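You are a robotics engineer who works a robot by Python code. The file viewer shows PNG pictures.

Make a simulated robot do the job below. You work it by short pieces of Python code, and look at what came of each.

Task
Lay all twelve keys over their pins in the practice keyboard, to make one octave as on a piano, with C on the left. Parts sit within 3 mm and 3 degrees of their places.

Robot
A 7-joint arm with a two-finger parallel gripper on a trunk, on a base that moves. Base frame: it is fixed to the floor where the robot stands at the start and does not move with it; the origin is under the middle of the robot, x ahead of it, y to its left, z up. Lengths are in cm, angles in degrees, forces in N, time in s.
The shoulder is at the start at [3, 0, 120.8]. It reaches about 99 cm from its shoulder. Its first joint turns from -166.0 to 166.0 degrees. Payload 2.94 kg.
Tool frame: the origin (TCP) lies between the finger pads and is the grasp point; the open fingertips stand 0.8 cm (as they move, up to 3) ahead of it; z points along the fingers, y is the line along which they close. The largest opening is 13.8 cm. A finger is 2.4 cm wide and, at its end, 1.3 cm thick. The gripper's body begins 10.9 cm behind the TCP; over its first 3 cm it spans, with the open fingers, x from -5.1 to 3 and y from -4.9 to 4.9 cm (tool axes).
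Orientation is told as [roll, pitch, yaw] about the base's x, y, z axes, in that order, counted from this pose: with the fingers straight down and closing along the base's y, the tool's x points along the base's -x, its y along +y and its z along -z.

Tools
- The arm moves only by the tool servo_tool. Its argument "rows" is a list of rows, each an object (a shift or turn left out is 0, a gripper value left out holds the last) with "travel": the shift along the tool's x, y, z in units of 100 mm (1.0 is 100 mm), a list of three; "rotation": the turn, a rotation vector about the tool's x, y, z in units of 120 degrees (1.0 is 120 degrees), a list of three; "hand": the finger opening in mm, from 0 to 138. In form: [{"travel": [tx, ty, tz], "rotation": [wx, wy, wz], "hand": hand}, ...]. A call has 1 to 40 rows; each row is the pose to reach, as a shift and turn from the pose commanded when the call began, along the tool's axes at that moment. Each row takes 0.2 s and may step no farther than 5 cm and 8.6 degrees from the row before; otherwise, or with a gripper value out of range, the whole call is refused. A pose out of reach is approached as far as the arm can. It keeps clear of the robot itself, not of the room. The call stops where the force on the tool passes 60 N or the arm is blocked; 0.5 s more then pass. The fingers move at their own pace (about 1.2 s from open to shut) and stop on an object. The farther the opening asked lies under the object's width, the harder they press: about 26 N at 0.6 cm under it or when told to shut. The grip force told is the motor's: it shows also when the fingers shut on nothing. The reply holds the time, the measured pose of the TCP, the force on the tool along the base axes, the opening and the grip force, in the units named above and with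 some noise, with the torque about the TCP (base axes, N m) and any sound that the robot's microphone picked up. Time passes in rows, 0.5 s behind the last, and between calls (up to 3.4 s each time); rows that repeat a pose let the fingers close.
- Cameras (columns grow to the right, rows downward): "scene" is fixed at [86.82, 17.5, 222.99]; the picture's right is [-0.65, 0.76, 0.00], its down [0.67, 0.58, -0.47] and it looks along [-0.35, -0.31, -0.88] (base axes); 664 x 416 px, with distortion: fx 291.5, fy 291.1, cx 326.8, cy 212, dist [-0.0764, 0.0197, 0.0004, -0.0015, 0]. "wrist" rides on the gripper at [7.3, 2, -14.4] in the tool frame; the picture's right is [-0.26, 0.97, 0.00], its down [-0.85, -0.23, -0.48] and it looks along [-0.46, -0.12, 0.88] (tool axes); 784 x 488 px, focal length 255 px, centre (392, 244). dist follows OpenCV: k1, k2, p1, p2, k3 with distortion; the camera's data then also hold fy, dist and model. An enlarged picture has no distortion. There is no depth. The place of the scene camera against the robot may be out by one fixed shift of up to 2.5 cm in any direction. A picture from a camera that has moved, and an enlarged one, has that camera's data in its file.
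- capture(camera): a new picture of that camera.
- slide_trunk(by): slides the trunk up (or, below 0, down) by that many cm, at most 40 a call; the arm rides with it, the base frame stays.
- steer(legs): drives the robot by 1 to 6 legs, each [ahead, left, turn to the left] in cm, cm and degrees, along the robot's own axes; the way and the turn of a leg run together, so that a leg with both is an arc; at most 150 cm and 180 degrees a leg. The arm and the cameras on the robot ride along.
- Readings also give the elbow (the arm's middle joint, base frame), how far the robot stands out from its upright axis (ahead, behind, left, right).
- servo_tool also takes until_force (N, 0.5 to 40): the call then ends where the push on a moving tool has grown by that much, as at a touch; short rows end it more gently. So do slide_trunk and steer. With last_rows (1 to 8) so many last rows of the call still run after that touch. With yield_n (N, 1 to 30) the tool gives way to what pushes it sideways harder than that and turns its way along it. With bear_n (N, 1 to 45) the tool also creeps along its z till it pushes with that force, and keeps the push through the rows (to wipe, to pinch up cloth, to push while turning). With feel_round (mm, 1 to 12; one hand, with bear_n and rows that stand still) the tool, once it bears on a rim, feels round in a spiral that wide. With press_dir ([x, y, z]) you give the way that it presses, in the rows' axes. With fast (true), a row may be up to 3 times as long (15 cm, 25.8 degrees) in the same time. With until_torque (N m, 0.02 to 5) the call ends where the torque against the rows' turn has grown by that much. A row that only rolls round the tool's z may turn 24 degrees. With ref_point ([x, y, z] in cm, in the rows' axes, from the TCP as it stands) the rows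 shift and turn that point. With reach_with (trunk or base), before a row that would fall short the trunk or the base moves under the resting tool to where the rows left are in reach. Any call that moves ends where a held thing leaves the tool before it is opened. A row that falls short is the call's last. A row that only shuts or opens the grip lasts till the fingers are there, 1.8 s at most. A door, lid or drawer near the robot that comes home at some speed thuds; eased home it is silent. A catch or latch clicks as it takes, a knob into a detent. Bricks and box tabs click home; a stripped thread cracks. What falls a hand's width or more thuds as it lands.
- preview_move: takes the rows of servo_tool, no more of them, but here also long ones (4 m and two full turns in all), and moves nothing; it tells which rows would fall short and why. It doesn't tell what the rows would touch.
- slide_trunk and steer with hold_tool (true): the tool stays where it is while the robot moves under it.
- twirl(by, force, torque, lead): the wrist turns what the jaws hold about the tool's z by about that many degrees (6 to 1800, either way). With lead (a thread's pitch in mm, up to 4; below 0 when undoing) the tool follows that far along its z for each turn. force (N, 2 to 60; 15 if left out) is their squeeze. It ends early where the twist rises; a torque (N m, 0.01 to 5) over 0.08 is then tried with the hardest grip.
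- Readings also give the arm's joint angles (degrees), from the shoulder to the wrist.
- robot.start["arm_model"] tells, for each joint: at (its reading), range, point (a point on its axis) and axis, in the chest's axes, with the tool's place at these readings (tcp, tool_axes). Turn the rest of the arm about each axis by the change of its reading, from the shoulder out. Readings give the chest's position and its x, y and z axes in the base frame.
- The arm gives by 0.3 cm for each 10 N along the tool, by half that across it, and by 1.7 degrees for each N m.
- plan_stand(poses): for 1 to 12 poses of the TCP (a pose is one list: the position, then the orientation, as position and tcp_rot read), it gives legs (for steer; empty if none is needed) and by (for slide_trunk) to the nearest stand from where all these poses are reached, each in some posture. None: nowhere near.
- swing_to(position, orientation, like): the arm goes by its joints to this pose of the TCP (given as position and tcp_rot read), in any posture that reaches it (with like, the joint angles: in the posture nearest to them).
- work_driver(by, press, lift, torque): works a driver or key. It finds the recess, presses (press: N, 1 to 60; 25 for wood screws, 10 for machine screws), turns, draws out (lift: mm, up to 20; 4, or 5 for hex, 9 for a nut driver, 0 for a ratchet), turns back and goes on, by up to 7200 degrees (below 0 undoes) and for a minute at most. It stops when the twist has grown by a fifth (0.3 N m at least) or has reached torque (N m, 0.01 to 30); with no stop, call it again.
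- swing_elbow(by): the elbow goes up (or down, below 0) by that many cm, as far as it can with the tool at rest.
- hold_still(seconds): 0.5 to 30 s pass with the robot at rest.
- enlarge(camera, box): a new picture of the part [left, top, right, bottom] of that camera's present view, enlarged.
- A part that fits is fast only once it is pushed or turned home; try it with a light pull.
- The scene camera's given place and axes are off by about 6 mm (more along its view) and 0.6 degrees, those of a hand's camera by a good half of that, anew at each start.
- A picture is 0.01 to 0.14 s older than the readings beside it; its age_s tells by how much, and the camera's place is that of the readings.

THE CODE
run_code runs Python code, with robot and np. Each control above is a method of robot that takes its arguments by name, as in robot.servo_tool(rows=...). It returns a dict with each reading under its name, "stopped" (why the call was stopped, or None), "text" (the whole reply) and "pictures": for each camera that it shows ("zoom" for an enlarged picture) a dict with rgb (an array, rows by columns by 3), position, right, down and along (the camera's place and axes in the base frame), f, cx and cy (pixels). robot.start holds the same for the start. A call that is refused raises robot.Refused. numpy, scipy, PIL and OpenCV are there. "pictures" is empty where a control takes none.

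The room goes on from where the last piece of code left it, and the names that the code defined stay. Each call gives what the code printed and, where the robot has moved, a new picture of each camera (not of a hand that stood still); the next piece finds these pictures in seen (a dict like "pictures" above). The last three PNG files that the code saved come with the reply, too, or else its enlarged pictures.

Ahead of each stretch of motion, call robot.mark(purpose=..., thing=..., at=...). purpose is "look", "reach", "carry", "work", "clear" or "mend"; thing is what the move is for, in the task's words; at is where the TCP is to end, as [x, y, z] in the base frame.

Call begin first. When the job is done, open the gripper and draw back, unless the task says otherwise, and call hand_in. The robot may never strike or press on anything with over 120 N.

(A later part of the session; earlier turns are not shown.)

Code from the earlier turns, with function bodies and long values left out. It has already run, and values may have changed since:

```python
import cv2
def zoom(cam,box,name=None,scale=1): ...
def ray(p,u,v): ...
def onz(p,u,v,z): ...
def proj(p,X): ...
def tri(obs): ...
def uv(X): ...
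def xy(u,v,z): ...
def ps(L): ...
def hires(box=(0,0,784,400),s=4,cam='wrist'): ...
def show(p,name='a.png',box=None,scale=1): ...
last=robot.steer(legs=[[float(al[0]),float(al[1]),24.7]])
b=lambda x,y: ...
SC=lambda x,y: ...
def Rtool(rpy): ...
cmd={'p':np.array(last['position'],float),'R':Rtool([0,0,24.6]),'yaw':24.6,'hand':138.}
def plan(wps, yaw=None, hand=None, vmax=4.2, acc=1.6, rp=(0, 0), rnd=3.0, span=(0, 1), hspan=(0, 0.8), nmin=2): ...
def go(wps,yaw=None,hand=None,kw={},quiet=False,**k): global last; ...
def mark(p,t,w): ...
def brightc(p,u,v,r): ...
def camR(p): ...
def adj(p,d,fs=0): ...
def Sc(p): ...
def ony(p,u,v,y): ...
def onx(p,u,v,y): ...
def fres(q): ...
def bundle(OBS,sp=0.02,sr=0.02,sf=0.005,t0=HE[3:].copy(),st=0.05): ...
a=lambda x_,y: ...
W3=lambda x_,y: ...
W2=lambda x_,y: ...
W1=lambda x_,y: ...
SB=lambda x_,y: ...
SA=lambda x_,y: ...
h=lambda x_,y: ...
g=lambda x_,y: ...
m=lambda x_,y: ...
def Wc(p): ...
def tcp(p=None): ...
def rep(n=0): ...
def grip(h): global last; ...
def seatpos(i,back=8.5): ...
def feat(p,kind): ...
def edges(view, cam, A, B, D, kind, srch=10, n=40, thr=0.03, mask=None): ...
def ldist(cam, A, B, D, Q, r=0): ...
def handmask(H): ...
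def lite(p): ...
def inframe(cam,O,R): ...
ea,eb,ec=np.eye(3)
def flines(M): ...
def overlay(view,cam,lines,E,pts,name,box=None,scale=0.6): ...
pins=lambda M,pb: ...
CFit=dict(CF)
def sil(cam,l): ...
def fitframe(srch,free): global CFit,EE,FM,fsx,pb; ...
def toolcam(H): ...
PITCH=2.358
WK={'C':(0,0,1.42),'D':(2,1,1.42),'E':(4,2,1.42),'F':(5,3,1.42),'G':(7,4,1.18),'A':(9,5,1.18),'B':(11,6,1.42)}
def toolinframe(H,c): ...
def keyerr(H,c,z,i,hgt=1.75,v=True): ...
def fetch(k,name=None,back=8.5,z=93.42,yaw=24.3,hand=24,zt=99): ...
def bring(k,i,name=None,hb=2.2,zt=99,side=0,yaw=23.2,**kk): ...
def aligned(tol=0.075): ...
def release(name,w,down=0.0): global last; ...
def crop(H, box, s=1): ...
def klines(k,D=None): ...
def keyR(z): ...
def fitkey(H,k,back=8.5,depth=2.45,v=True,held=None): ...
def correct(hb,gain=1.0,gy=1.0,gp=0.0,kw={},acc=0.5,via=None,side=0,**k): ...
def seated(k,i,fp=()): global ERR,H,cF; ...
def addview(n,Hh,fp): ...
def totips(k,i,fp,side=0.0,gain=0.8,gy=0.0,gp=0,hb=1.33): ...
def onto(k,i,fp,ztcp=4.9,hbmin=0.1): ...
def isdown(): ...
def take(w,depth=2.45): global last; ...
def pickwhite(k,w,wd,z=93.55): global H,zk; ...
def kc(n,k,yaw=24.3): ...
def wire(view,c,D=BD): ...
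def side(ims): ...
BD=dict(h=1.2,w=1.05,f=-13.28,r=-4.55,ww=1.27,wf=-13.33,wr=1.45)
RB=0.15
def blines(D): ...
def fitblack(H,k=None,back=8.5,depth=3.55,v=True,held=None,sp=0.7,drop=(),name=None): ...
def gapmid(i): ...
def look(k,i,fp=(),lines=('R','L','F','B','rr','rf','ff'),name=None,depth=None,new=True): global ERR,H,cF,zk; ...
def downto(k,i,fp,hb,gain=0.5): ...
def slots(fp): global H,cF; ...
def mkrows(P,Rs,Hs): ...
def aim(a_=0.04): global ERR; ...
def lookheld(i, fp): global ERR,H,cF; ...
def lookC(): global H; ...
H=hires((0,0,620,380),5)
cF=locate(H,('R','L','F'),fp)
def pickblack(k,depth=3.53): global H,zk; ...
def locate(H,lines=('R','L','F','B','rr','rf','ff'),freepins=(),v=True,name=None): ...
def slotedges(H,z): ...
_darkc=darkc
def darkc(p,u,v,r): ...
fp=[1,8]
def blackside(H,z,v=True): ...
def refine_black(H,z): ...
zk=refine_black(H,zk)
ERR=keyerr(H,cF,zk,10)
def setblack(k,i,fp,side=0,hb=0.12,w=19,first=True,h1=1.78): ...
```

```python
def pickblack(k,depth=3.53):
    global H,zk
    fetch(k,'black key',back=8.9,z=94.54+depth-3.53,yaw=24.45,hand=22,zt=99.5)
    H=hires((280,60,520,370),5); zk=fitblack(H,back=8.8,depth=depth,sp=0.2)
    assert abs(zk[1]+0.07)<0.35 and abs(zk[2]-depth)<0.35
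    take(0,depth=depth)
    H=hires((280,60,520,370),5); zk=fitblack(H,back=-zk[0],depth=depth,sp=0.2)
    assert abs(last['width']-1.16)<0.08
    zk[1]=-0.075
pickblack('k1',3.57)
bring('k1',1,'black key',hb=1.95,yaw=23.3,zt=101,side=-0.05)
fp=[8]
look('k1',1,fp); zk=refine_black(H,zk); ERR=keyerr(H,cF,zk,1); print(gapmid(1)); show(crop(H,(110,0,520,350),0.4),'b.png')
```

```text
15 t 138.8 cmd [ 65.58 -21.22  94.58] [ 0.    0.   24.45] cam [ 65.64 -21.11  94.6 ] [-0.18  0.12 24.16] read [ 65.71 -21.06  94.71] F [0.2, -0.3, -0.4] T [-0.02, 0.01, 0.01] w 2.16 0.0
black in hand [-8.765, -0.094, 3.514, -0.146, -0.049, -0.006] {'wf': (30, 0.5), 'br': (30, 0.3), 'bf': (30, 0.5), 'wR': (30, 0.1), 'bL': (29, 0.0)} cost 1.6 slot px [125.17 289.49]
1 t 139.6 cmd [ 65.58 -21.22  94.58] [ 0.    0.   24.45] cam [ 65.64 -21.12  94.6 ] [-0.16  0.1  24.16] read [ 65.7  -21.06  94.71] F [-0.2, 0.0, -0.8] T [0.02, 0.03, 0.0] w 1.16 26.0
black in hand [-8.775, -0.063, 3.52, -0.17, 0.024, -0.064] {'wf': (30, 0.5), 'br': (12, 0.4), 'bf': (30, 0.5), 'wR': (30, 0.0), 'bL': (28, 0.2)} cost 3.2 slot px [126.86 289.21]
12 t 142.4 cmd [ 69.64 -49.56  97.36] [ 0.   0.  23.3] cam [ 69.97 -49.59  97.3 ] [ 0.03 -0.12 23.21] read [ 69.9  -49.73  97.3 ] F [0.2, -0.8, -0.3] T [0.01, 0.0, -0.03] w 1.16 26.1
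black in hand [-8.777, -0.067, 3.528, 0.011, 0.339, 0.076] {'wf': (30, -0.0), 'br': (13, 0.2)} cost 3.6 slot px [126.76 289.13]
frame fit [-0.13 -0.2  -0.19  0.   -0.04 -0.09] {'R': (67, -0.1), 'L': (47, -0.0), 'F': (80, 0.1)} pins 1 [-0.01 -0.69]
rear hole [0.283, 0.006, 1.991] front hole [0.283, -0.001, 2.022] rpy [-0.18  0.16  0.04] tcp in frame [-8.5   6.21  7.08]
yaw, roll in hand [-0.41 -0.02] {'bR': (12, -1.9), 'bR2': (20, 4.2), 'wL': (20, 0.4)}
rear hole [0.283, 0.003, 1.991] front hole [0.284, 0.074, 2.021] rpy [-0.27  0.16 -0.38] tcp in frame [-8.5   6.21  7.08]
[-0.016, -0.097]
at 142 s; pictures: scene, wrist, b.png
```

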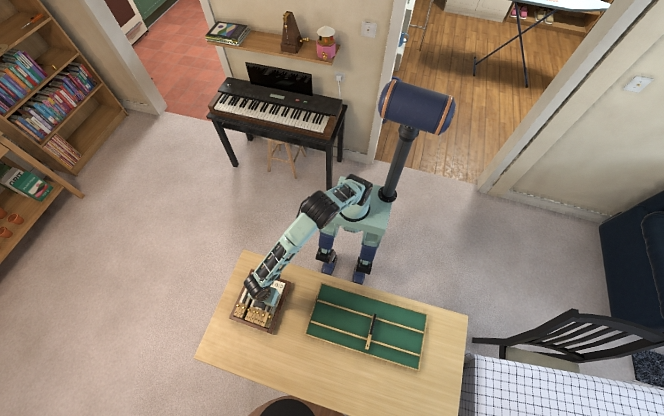

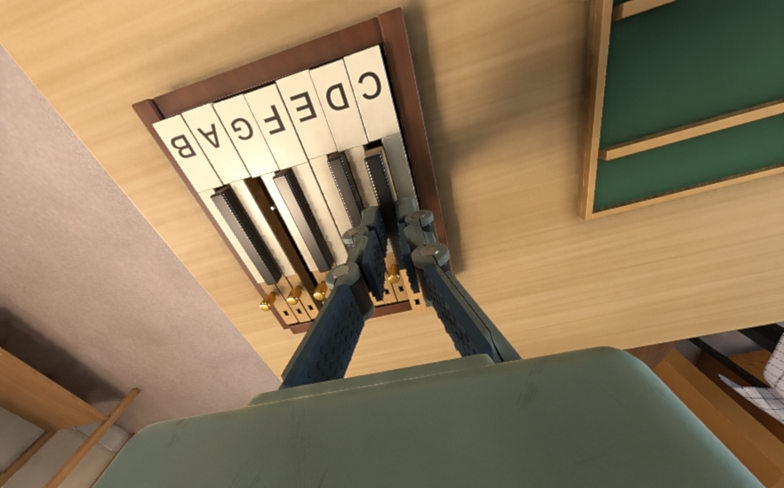

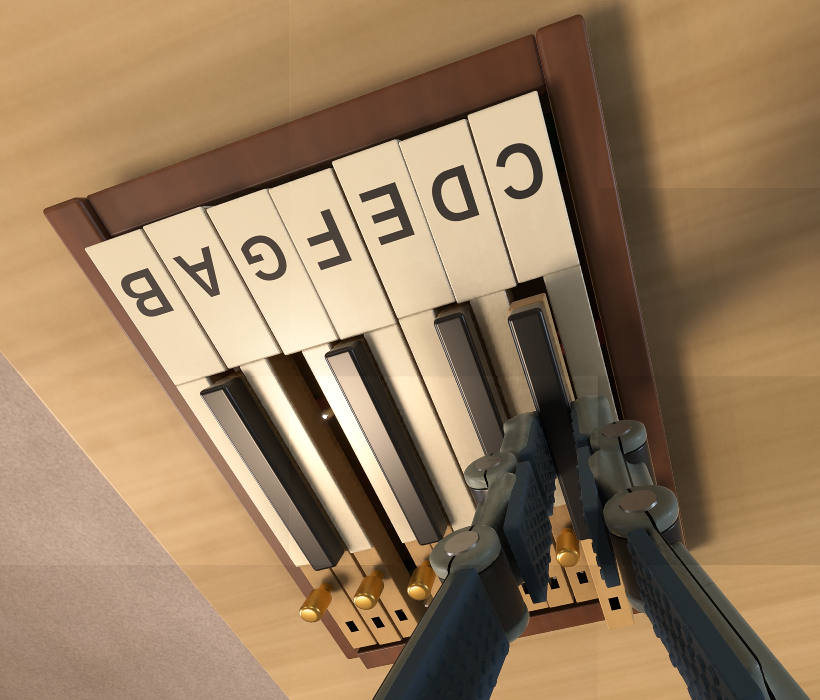

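```python
z_=zk.copy(); z_[3]=0; z_[7]=0; z_[4]=0.1; blackside(H,z_)
ck=inframe(toolcam(H),z_[:3],keyR(z_))
Q=edges(H,ck,np.array([-13.0,.635,-1.585]),np.array([-9.6,.635,-1.585]),-eb,'red',srch=9,n=20,thr=0.008); print([onz(ck,*q,-1.585) for q in Q[[0,-1]]])
show(side([wire(H,ck,BD),crop(H,(350,135,410,215),2.2)]),'a.png')
```

```text
{'bR': (15, 0.089, 0.089), 'bL': (12, -0.039, -0.043), 'wR': (17, 0.01, 0.005), 'bR2': (18, -0.045, -0.027)}
[array([-13.  ,   0.69,  -1.59]), array([-9.6 ,  0.72, -1.59])]
at 142 s; pictures: a.png
```

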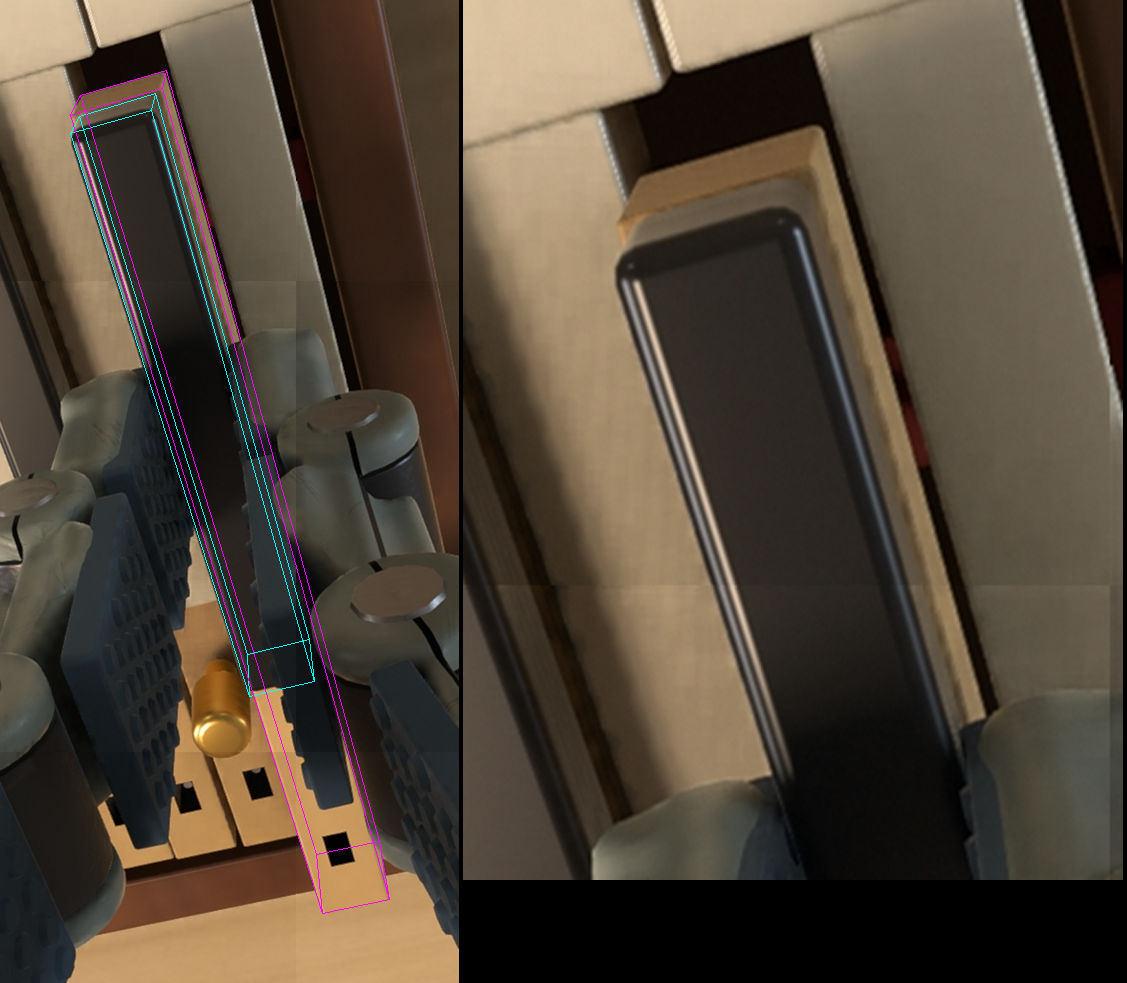

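```python
zk[3]=0.03; zk[7]=1.1; zk[4]=0.15; ERR=keyerr(H,cF,zk,1)
setblack('k1',1,fp,side=-0.02,w=16,hb=0.15)
show(crop(H,(110,0,520,350),0.4),'a.png')
```

```text
rear hole [0.288, 0.034, 1.991] front hole [0.288, 0.023, 1.987] rpy [ 0.85 -0.02  0.06] tcp in frame [-8.5   6.21  7.08]
4 t 143.3 cmd [ 69.39 -49.61  97.15] [ 0.   0.  23.3] cam [ 69.46 -49.63  97.1 ] [-0.1  -0.15 23.26] read [ 69.49 -49.63  97.08] F [-0.3, 0.1, -0.6] T [0.0, 0.01, 0.0] w 1.16 26.0
slot moved px [-0.01 -0.04]
frame fit [-0.06 -0.13 -0.11  0.06  0.07 -0.07] {'R': (68, -0.1), 'L': (46, -0.0), 'F': (80, 0.1)} pins 1 [-0.13 -0.54]
rear hole [-0.109, 0.03, 1.813] front hole [-0.109, 0.017, 1.811] rpy [ 0.83 -0.01  0.07] tcp in frame [-8.9   6.21  6.9 ]
at 143 s; pictures: scene, wrist, a.png
```

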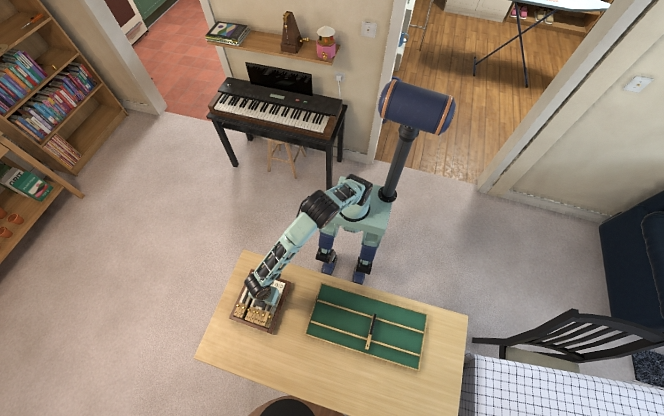

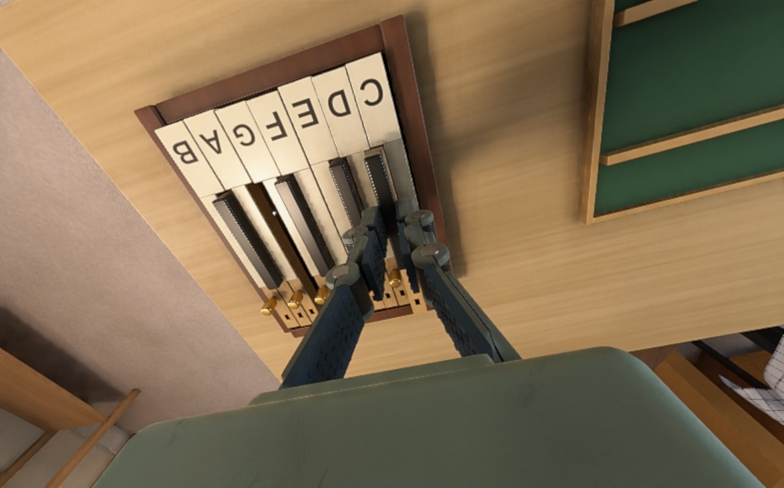

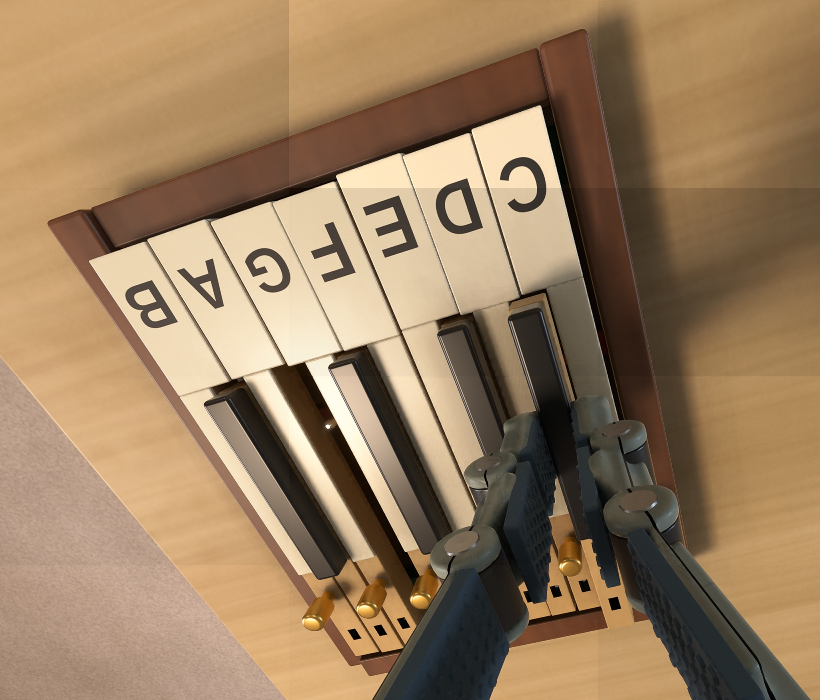

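```python
aim(); correct(0.15,gy=0,gain=0.85,side=-0.01,via=1.78,rnd=0.05,kw=dict(until_force=5),acc=0.07,vmax=0.3)
if lookheld(1,fp)<4 and not last['stopped']:
    release('black key',16); slots(fp)
show(crop(H,(110,0,520,360),0.4),'a.png')
```

```text
11 t 145.7 cmd [ 69.51 -49.64  95.48] [ 0.   0.  23.3] cam [ 69.66 -49.62  95.44] [-0.05 -0.2  23.16] read [ 69.56 -49.64  95.53] F [0.3, -0.1, 0.1] T [0.04, 0.02, -0.02] w 1.16 25.8
slot moved px [-0.04 -0.05]
frame fit [-0.03 -0.14 -0.19 -0.01 -0.07 -0.12] {'R': (66, -0.1), 'L': (44, -0.0), 'F': (80, 0.0)} pins 1 [-0.07 -0.54]
rear hole [-0.088, 0.017, 0.123] front hole [-0.088, 0.008, 0.12] rpy [ 0.83 -0.02  0.04] tcp in frame [-8.88  6.2   5.21]
1 t 146.4 cmd [ 69.51 -49.64  95.48] [ 0.   0.  23.3] cam [ 69.68 -49.66  95.44] [-0.05 -0.19 23.16] read [ 69.58 -49.69  95.52] F [0.0, -0.4, -0.1] T [0.0, 0.0, 0.01] w 1.57 0.0
slots {1: [-0.13, -0.01], 2: [0.02, 0.03], 3: [-0.0, -0.0], 4: [-0.05, 0.06], 10: [0.1, -0.02], 11: [0.0, -0.04]}
at 146 s; pictures: scene, wrist, a.png
```

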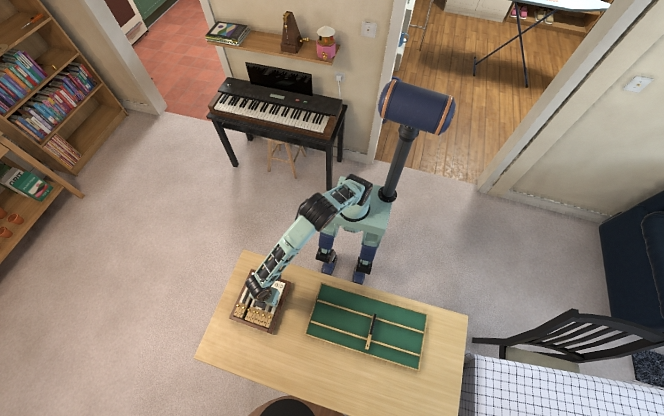

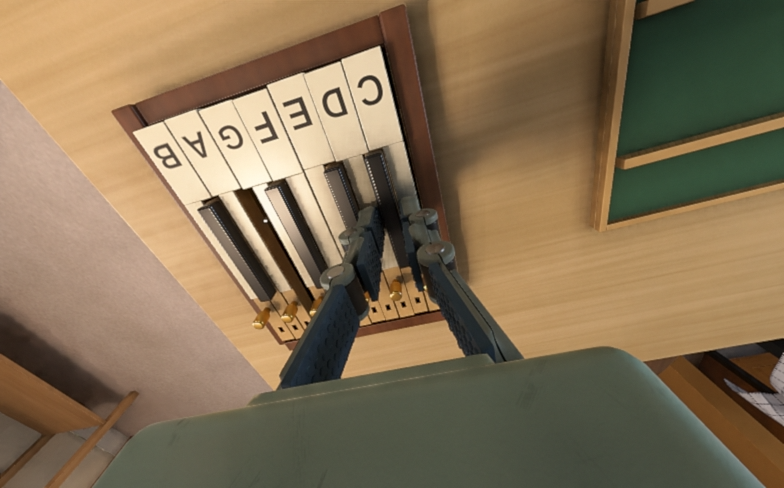

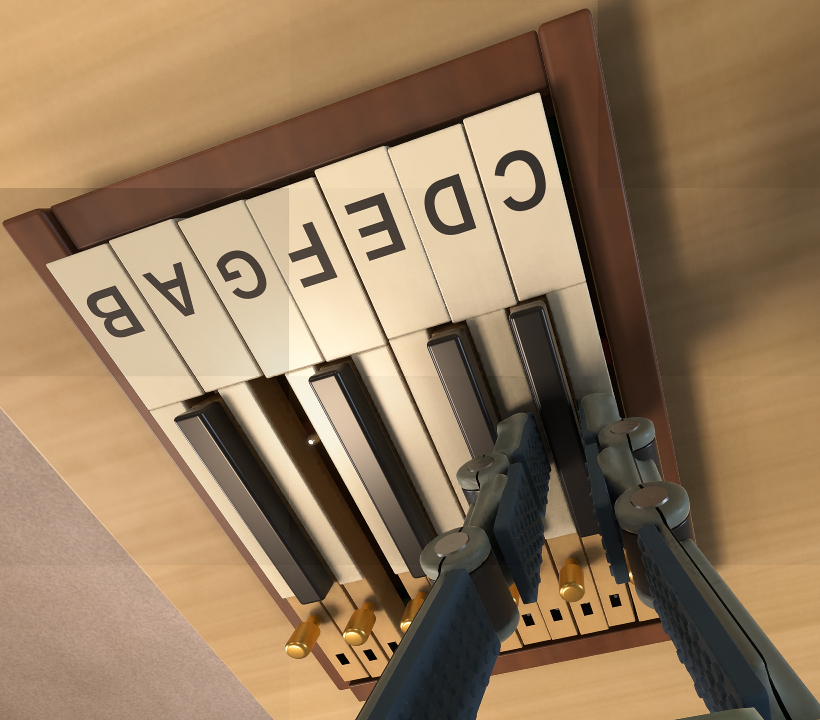

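```python
pickblack('k4',3.62)
bring('k4',8,'black key',hb=1.95,yaw=23.3,zt=101,side=-0.1)
fp=[]
look('k4',8,fp); blackside(H,zk); print(gapmid(8))
USEEDGE=False
print({i:(lambda r_: None if r_ is None else np.round(onz(cF,r_[1],r_[2],1.585)[:2]-(0,pb[i]),2).tolist())(darkc(H,*proj(cF,[0,pb[i],1.585]),24)) for i in (0,1,2,3,4,9,10,11)})
USEEDGE=True
show(side([wire(H,inframe(toolcam(H),zk[:3],keyR(zk)),BD),crop(H,(240,20,620,340),0.5)]),'a.png')
```

```text
15 t 149.8 cmd [65.67 -5.55 94.63] [ 0.    0.   24.45] cam [65.7  -5.59 94.63] [-0.19  0.15 24.02] read [65.68 -5.64 94.78] F [-0.5, 0.5, -0.5] T [0.01, 0.03, 0.0] w 2.15 0.2
black in hand [-8.77, -0.035, 3.568, -0.077, -0.078, -0.006] {'wf': (30, 0.4), 'br': (30, 0.2), 'bf': (30, 0.5), 'wR': (30, 0.1), 'bL': (28, 0.0)} cost 1.3 slot px [128.11 287.01]
1 t 150.6 cmd [65.67 -5.55 94.63] [ 0.    0.   24.45] cam [65.91 -5.6  94.64] [-0.15  0.08 24.61] read [65.69 -5.64 94.79] F [0.3, 0.6, 0.1] T [0.0, -0.01, -0.02] w 1.17 25.9
black in hand [-8.761, -0.088, 3.58, -0.368, -0.057, -0.051] {'wf': (30, 0.4), 'br': (12, 0.2), 'bf': (30, 0.4), 'wR': (30, 0.1), 'bL': (26, 0.2)} cost 3.9 slot px [125.02 286.75]
18 t 154.6 cmd [ 69.41 -59.26  97.42] [ 0.   0.  23.3] cam [ 69.6  -59.23  97.41] [-0.2  -0.32 23.12] read [ 69.52 -59.36  97.58] F [-0.3, 0.7, 0.2] T [-0.03, -0.02, 0.0] w 1.17 25.6
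black in hand [-8.762, -0.077, 3.588, 0.02, 0.029, -0.001] {'wf': (30, -0.0), 'br': (13, 0.0)} cost 0.0 slot px [125.75 286.41]
frame fit [ 0.06 -0.05  0.03 -0.09  0.07 -0.09] {'R': (49, -0.0), 'L': (60, -0.0), 'F': (49, 0.0), 'B': (22, 0.0)} pins 0 
rear hole [0.194, -0.096, 2.081] front hole [0.194, -0.067, 2.039] rpy [-0.21 -0.22 -0.16] tcp in frame [-8.59 -3.5   7.21]
{'bR': (14, 0.112, 0.108), 'bL': (11, -0.106, -0.109), 'wR': (17, 0.017, 0.003), 'bR2': (20, -0.04, -0.035)}
[0.028, -0.032]
{0: [-0.07, 0.0], 1: None, 2: [0.01, -0.03], 3: [-0.03, -0.06], 4: [-0.08, 0.01], 9: [-0.11, -0.02], 10: [0.02, -0.03], 11: None}
at 155 s; pictures: scene, wrist, a.png
```

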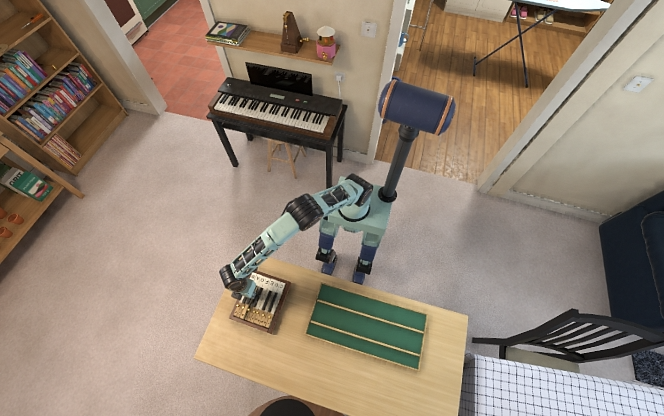

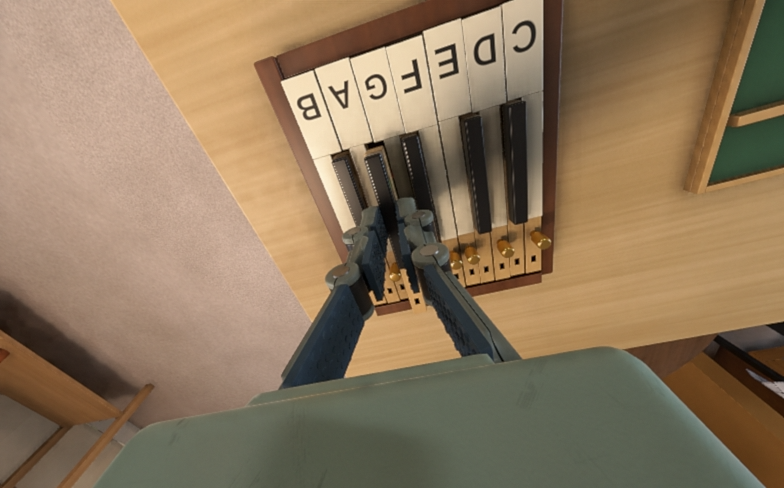

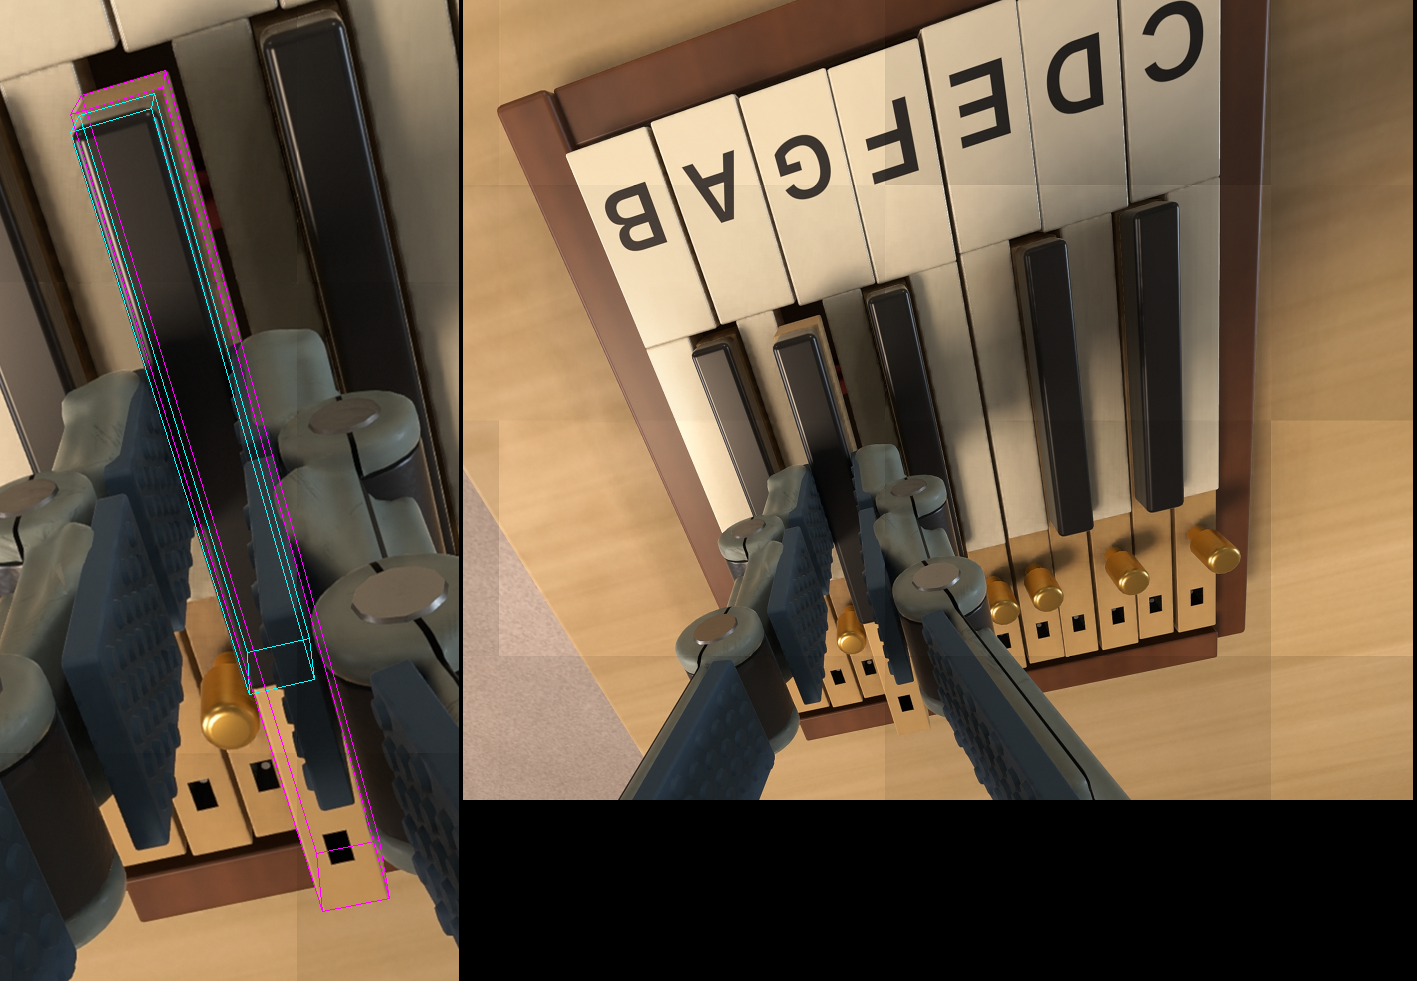

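```python
zk[7]=1.0; ERR=keyerr(H,cF,zk,8)
aim(); correct(1.78,gain=0.8,gy=0,acc=0.1,vmax=0.3); lookheld(8,fp)
if max(abs(ERR[0][1]),abs(ERR[1][1]))<0.07 and -0.08<ERR[0][0]<0.13:
    aim(); correct(0.78,gy=0,gain=0.4,kw=dict(until_force=5),acc=0.12,vmax=0.3); lookheld(8,fp)
show(crop(H,(240,20,620,340),0.42),'a.png')
```

```text
rear hole [0.194, -0.069, 2.081] front hole [0.194, -0.039, 2.039] rpy [ 0.79 -0.22 -0.16] tcp in frame [-8.59 -3.5   7.21]
4 t 155.7 cmd [ 69.28 -59.21  97.14] [ 0.   0.  23.3] cam [ 69.37 -59.19  97.17] [ 0.18 -0.07 23.13] read [ 69.34 -59.36  97.27] F [0.1, -0.8, -0.6] T [0.02, 0.0, -0.01] w 1.17 25.7
slot moved px [ 0.12 -0.02]
frame fit [-0.01  0.02  0.08 -0.17  0.05  0.01] {'R': (48, 0.0), 'L': (60, 0.0), 'F': (51, -0.0), 'B': (22, -0.1)} pins 0 
rear hole [-0.022, -0.066, 1.73] front hole [-0.021, -0.036, 1.718] rpy [ 1.24 -0.07 -0.16] tcp in frame [-8.79 -3.53  6.89]
6 t 157.2 cmd [ 69.31 -59.19  96.19] [ 0.   0.  23.3] cam [ 69.44 -59.28  96.28] [ 0.15 -0.26 23.12] read [ 69.45 -59.26  96.32] F [0.0, -0.1, -0.3] T [-0.03, 0.03, 0.02] w 1.17 26.0
slot moved px [ 0.28 -0.06]
frame fit [ 0.16  0.08  0.12 -0.08 -0.04 -0.06] {'R': (49, 0.0), 'L': (56, 0.1), 'F': (48, -0.0), 'B': (21, -0.1)} pins 0 
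rear hole [-0.062, -0.012, 0.838] front hole [-0.062, 0.022, 0.817] rpy [ 1.32 -0.11 -0.18] tcp in frame [-8.84 -3.48  5.99]
at 157 s; pictures: scene, wrist, a.png
```

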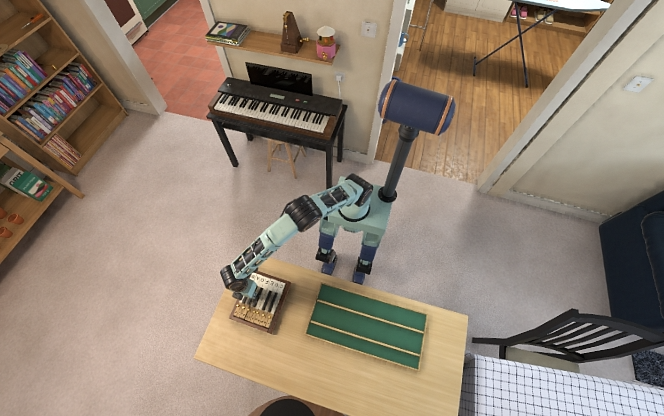

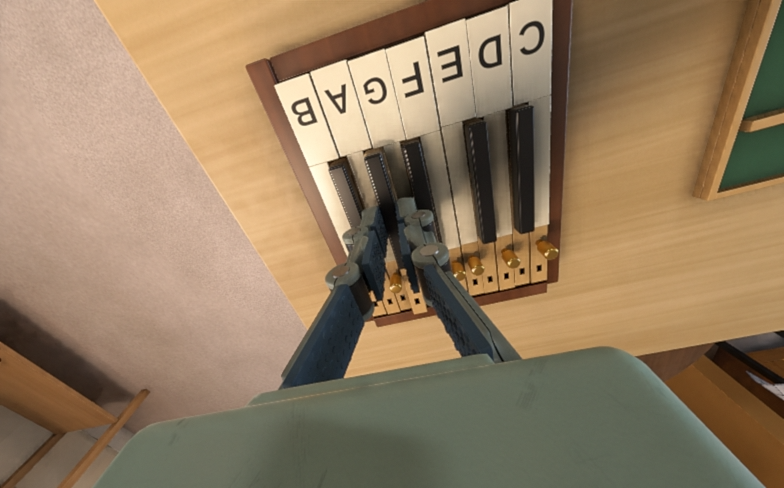

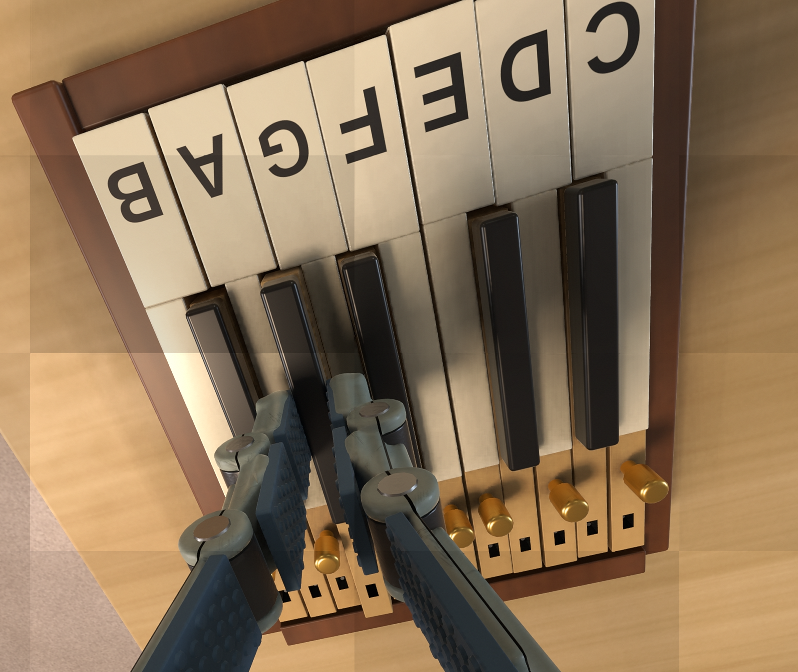

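```python
USEEDGE=False
release('black key',16); so=slots(fp); Hlast,clast=H,cF
show(crop(H,(240,20,620,340),0.42),'a.png')
if 8 in so and abs(so[8][0])<0.17:
    p0=uv(cmd['p']); t=(60,-54,108); mark('clear','practice keyboard',t)
    go([(p0[0],p0[1],101.5),t],hand=138,hspan=(0.25,1),rnd=2.5)
    HZ=hires((180,40,620,370),6); cZ=locate(HZ,('R','L','B'),v=False)
    show(HZ,'b.png',scale=0.55)
    sZ=zoom('scene',[220,265,305,340],'c.png',2)
```

```text
1 t 157.8 cmd [ 69.31 -59.19  96.19] [ 0.   0.  23.3] cam [ 69.44 -59.28  96.28] [ 0.15 -0.25 23.12] read [ 69.45 -59.25  96.32] F [-1.2, -0.1, 0.1] T [-0.01, 0.02, -0.03] w 1.56 0.1
slots {0: [-0.06, -0.0], 2: [0.01, -0.04], 3: [-0.03, -0.07], 4: [-0.08, 0.0], 8: [-0.08, -0.02], 9: [-0.11, -0.04], 10: [0.02, -0.04]}
7 t 159.5 cmd [ 60. -54. 108.] [ 0.   0.  23.3] cam [ 60.07 -54.07 107.93] [ 0.1  -0.14 23.05] read [ 59.99 -54.2  108.01] F [-0.3, 0.0, 0.6] T [0.05, -0.05, 0.0] w 13.78 0.0
at 160 s; pictures: scene, wrist, a.png, b.png, c.png
```

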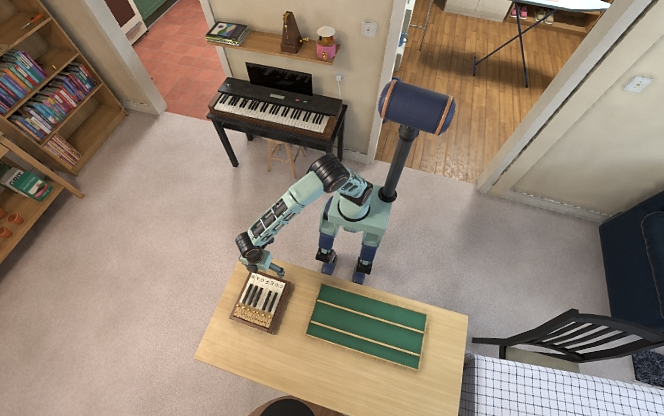

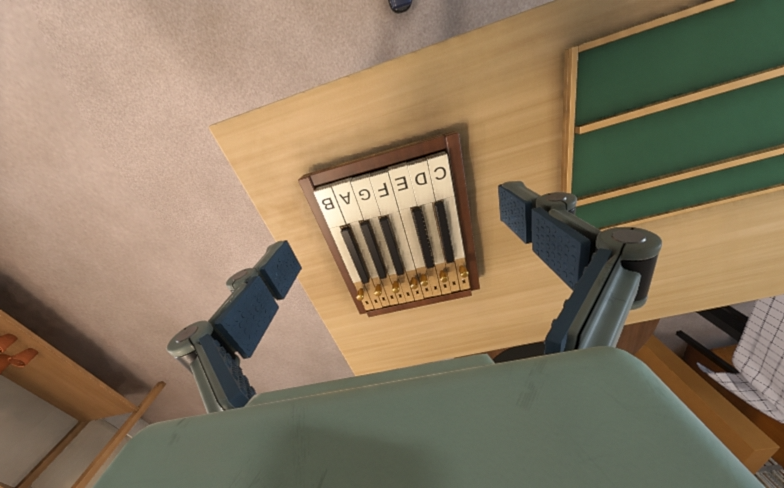

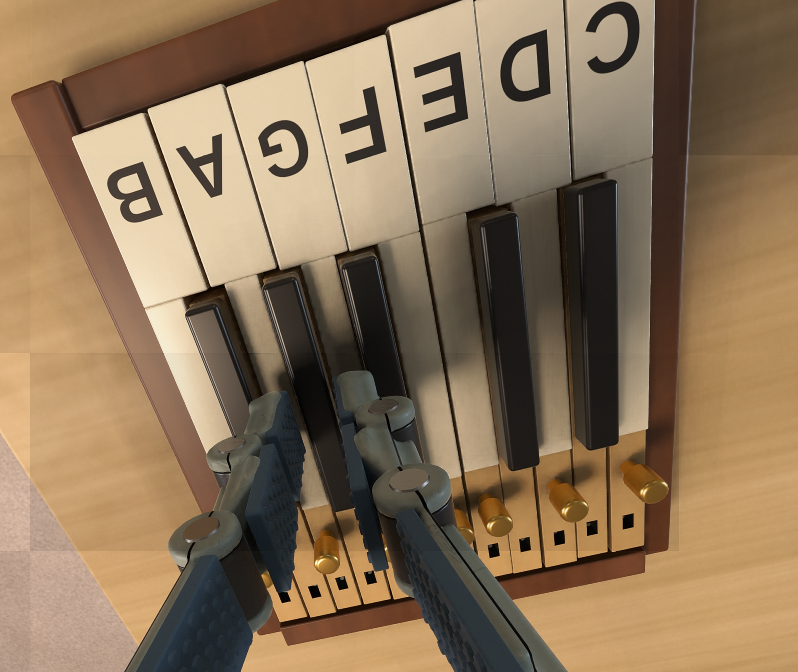

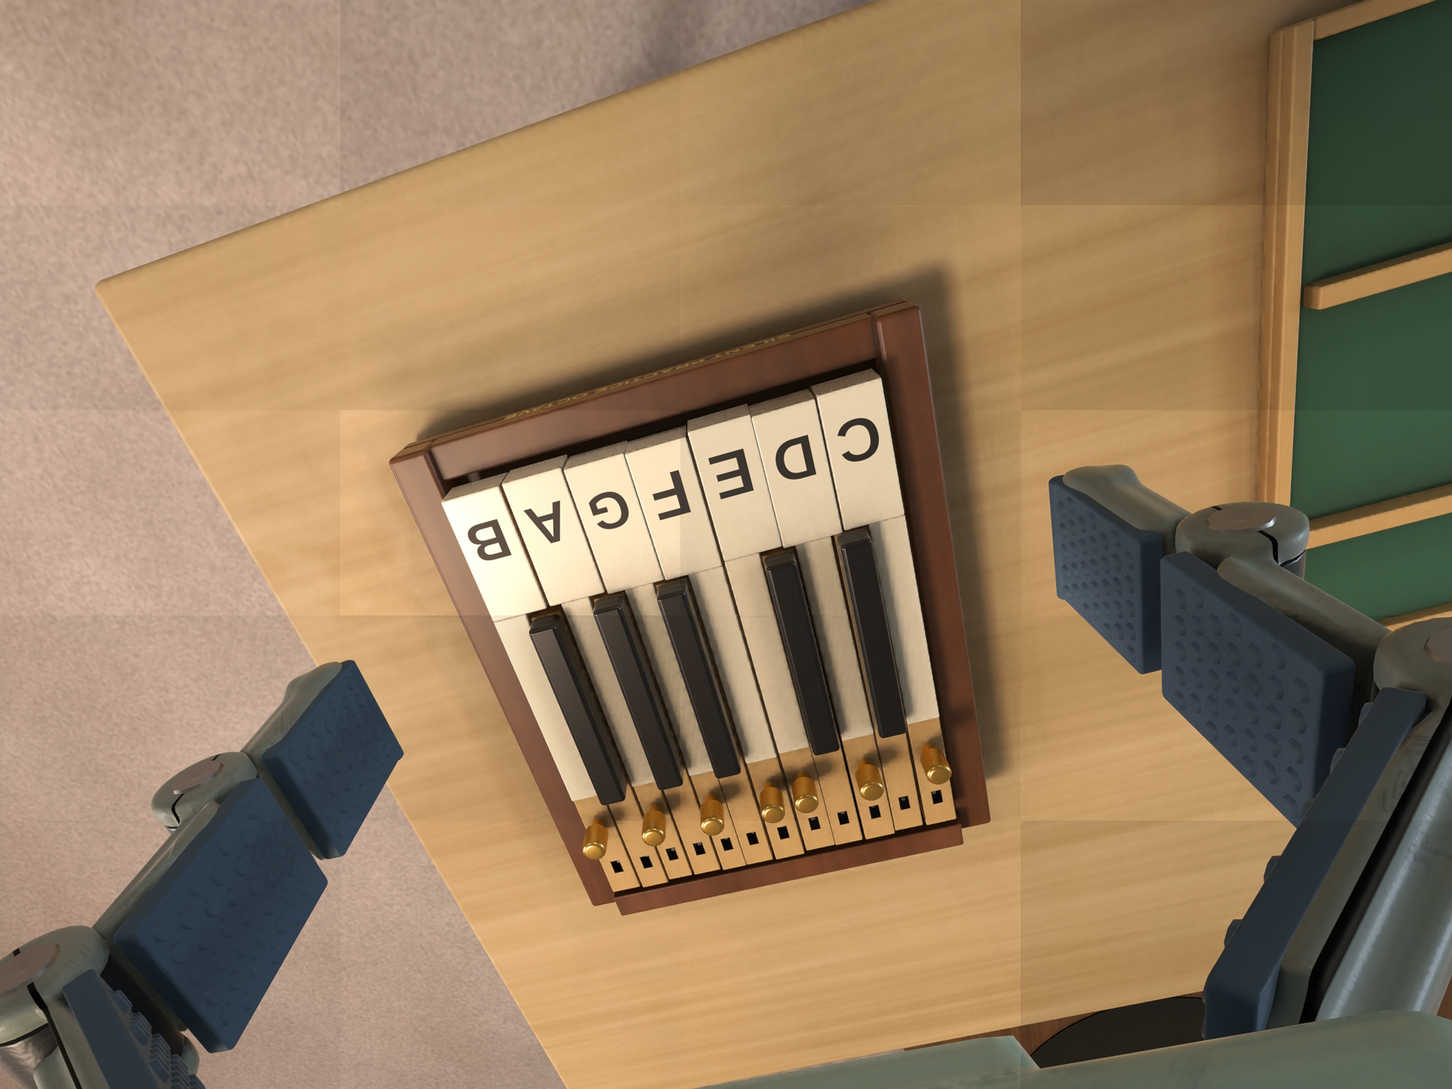

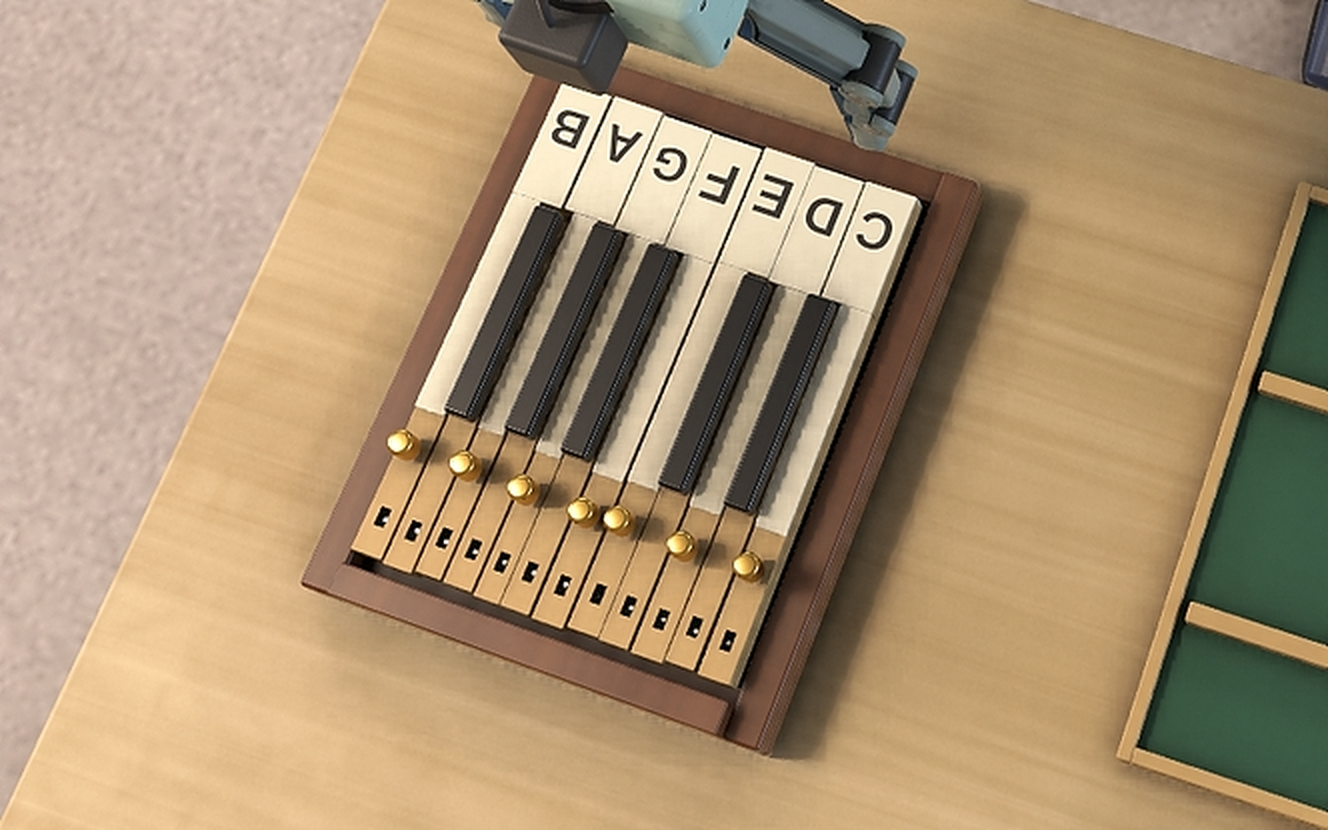

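```python
cS=CFit['sA']; cZ=locate(HZ,('R','L','B'))
nm=['C','C#','D','D#','E','F','F#','G','G#','A','A#','B']
for i in range(12):
    X=[0,pb[i],1.585]; a1=_darkc(HZ,*proj(cZ,X),19); a2=_darkc(sZ,*proj(cS,X),9)
    S=tri([(cZ,a1[1],a1[2]),(cS,a2[1],a2[2])])[0]-X if a1 and a2 else None
    if '#' in nm[i]: l=(np.array([BD['f']+RB,pb[i]-.3,2.785-RB]),np.array([BD['f']+RB,pb[i]+.3,2.785-RB]),-ea,'lin',RB)
    else:
        hb=(3-WK[nm[i]][1])*PITCH; l=(np.array([-18.65,hb-.8,1.585]),np.array([-18.65,hb+.8,1.585]),ea,'blue',0)
    Q=edges(sZ,cS,*sil(cS,l),srch=5,n=12,thr=0.02)
    f_=None
    if len(Q):
        d0=ldist(cS,*l[:3],Q,l[4]).mean(); d1=ldist(cS,l[0]+.1*ea,l[1]+.1*ea,l[2],Q,l[4]).mean(); f_=round(float(-d0/(d1-d0)*.1),2)
    print(nm[i].ljust(3),'slot off (along, side, up)',S,'front off',f_)
im=HZ['rgb'].copy()
for i in range(12):
    if '#' in nm[i]: Pq=[[BD['f'],pb[i]-.52,2.785],[BD['f'],pb[i]+.52,2.785],[BD['r'],pb[i]+.52,2.785],[BD['r'],pb[i]-.52,2.785]]
    else:
        hb=(3-WK[nm[i]][1])*PITCH; Pq=[[-18.65,hb-1.13,1.585],[-18.65,hb+1.13,1.585],[-13.52,hb+1.13,1.585],[-13.52,hb-1.13,1.585]]
    cv2.polylines(im,[proj(cZ,np.array(Pq)).astype(np.int32)],True,(0,160,255),1)
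show(im,'a.png',(700,530,1850,1700))
```

```text
frame fit [-0.1   0.02  0.02  0.02  0.04 -0.09] {'R': (35, -0.0), 'L': (71, -0.0)} pins 0 
C   slot off (along, side, up) [-0.01  0.04  0.05] front off -0.04
C#  slot off (along, side, up) [-0.09 -0.04  0.07] front off -0.13
D   slot off (along, side, up) [ 0.08 -0.    0.04] front off 0.05
D#  slot off (along, side, up) [ 0.02 -0.03  0.06] front off -0.14
E   slot off (along, side, up) [-0.02  0.04  0.05] front off -0.04
F   slot off (along, side, up) [ 0.13 -0.    0.05] front off 0.11
F#  slot off (along, side, up) [ 0.06 -0.05  0.06] front off -0.01
G   slot off (along, side, up) [0.08 0.02 0.05] front off 0.07
G#  slot off (along, side, up) [-0.02  0.    0.07] front off -0.14
A   slot off (along, side, up) [-0.05 -0.01  0.07] front off -0.06
A#  slot off (along, side, up) [ 0.1  -0.03  0.05] front off -0.12
B   slot off (along, side, up) [-0.01 -0.03  0.07] front off 0.13
at 160 s; pictures: a.png
```

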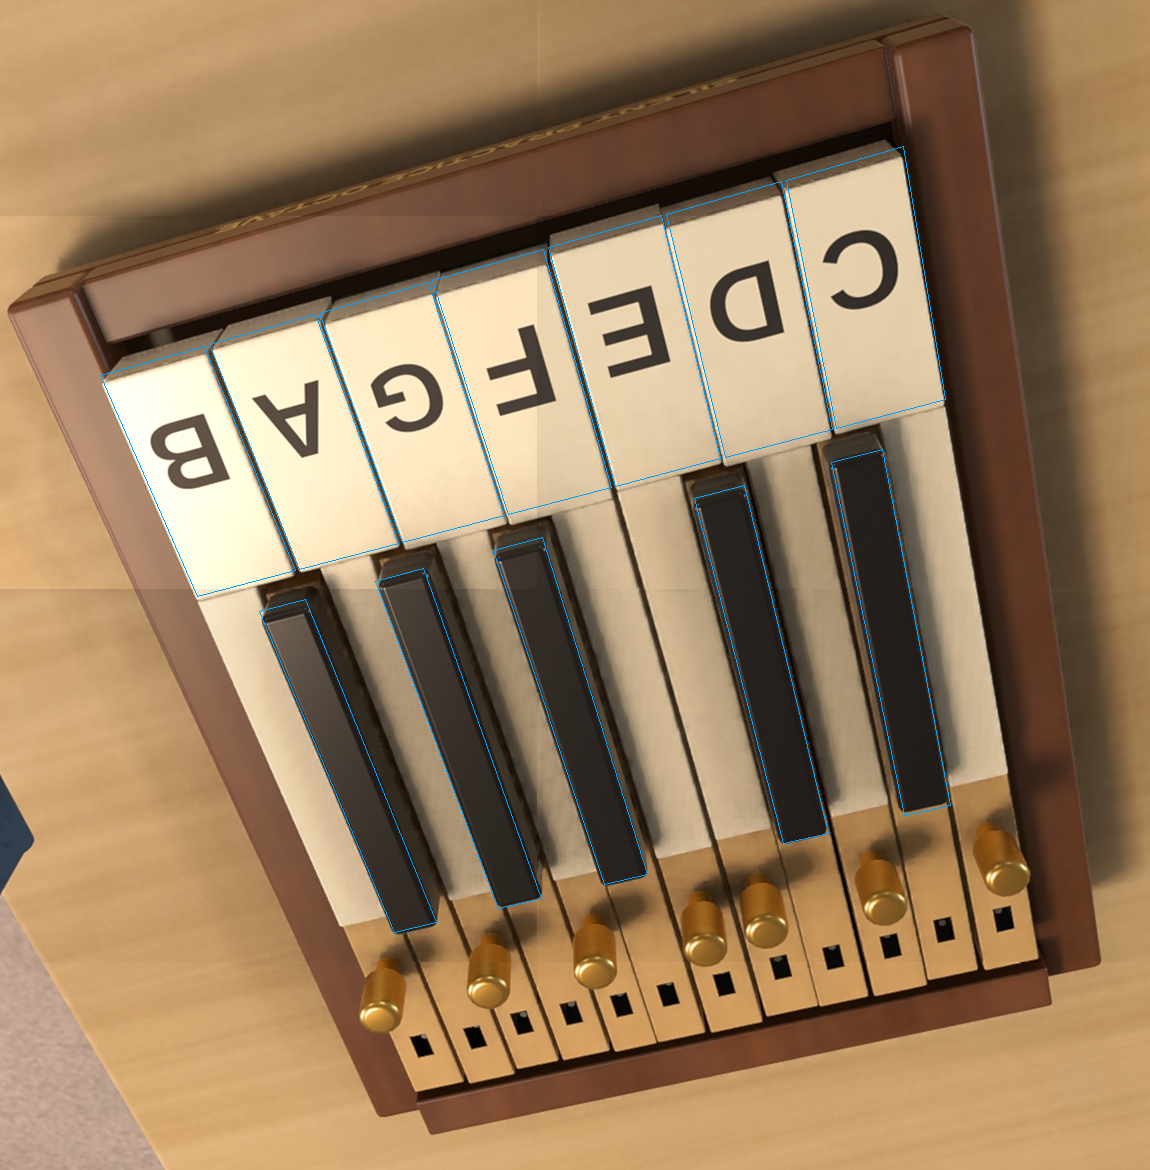

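Request:
hand_in()

```text
Handed in.
```

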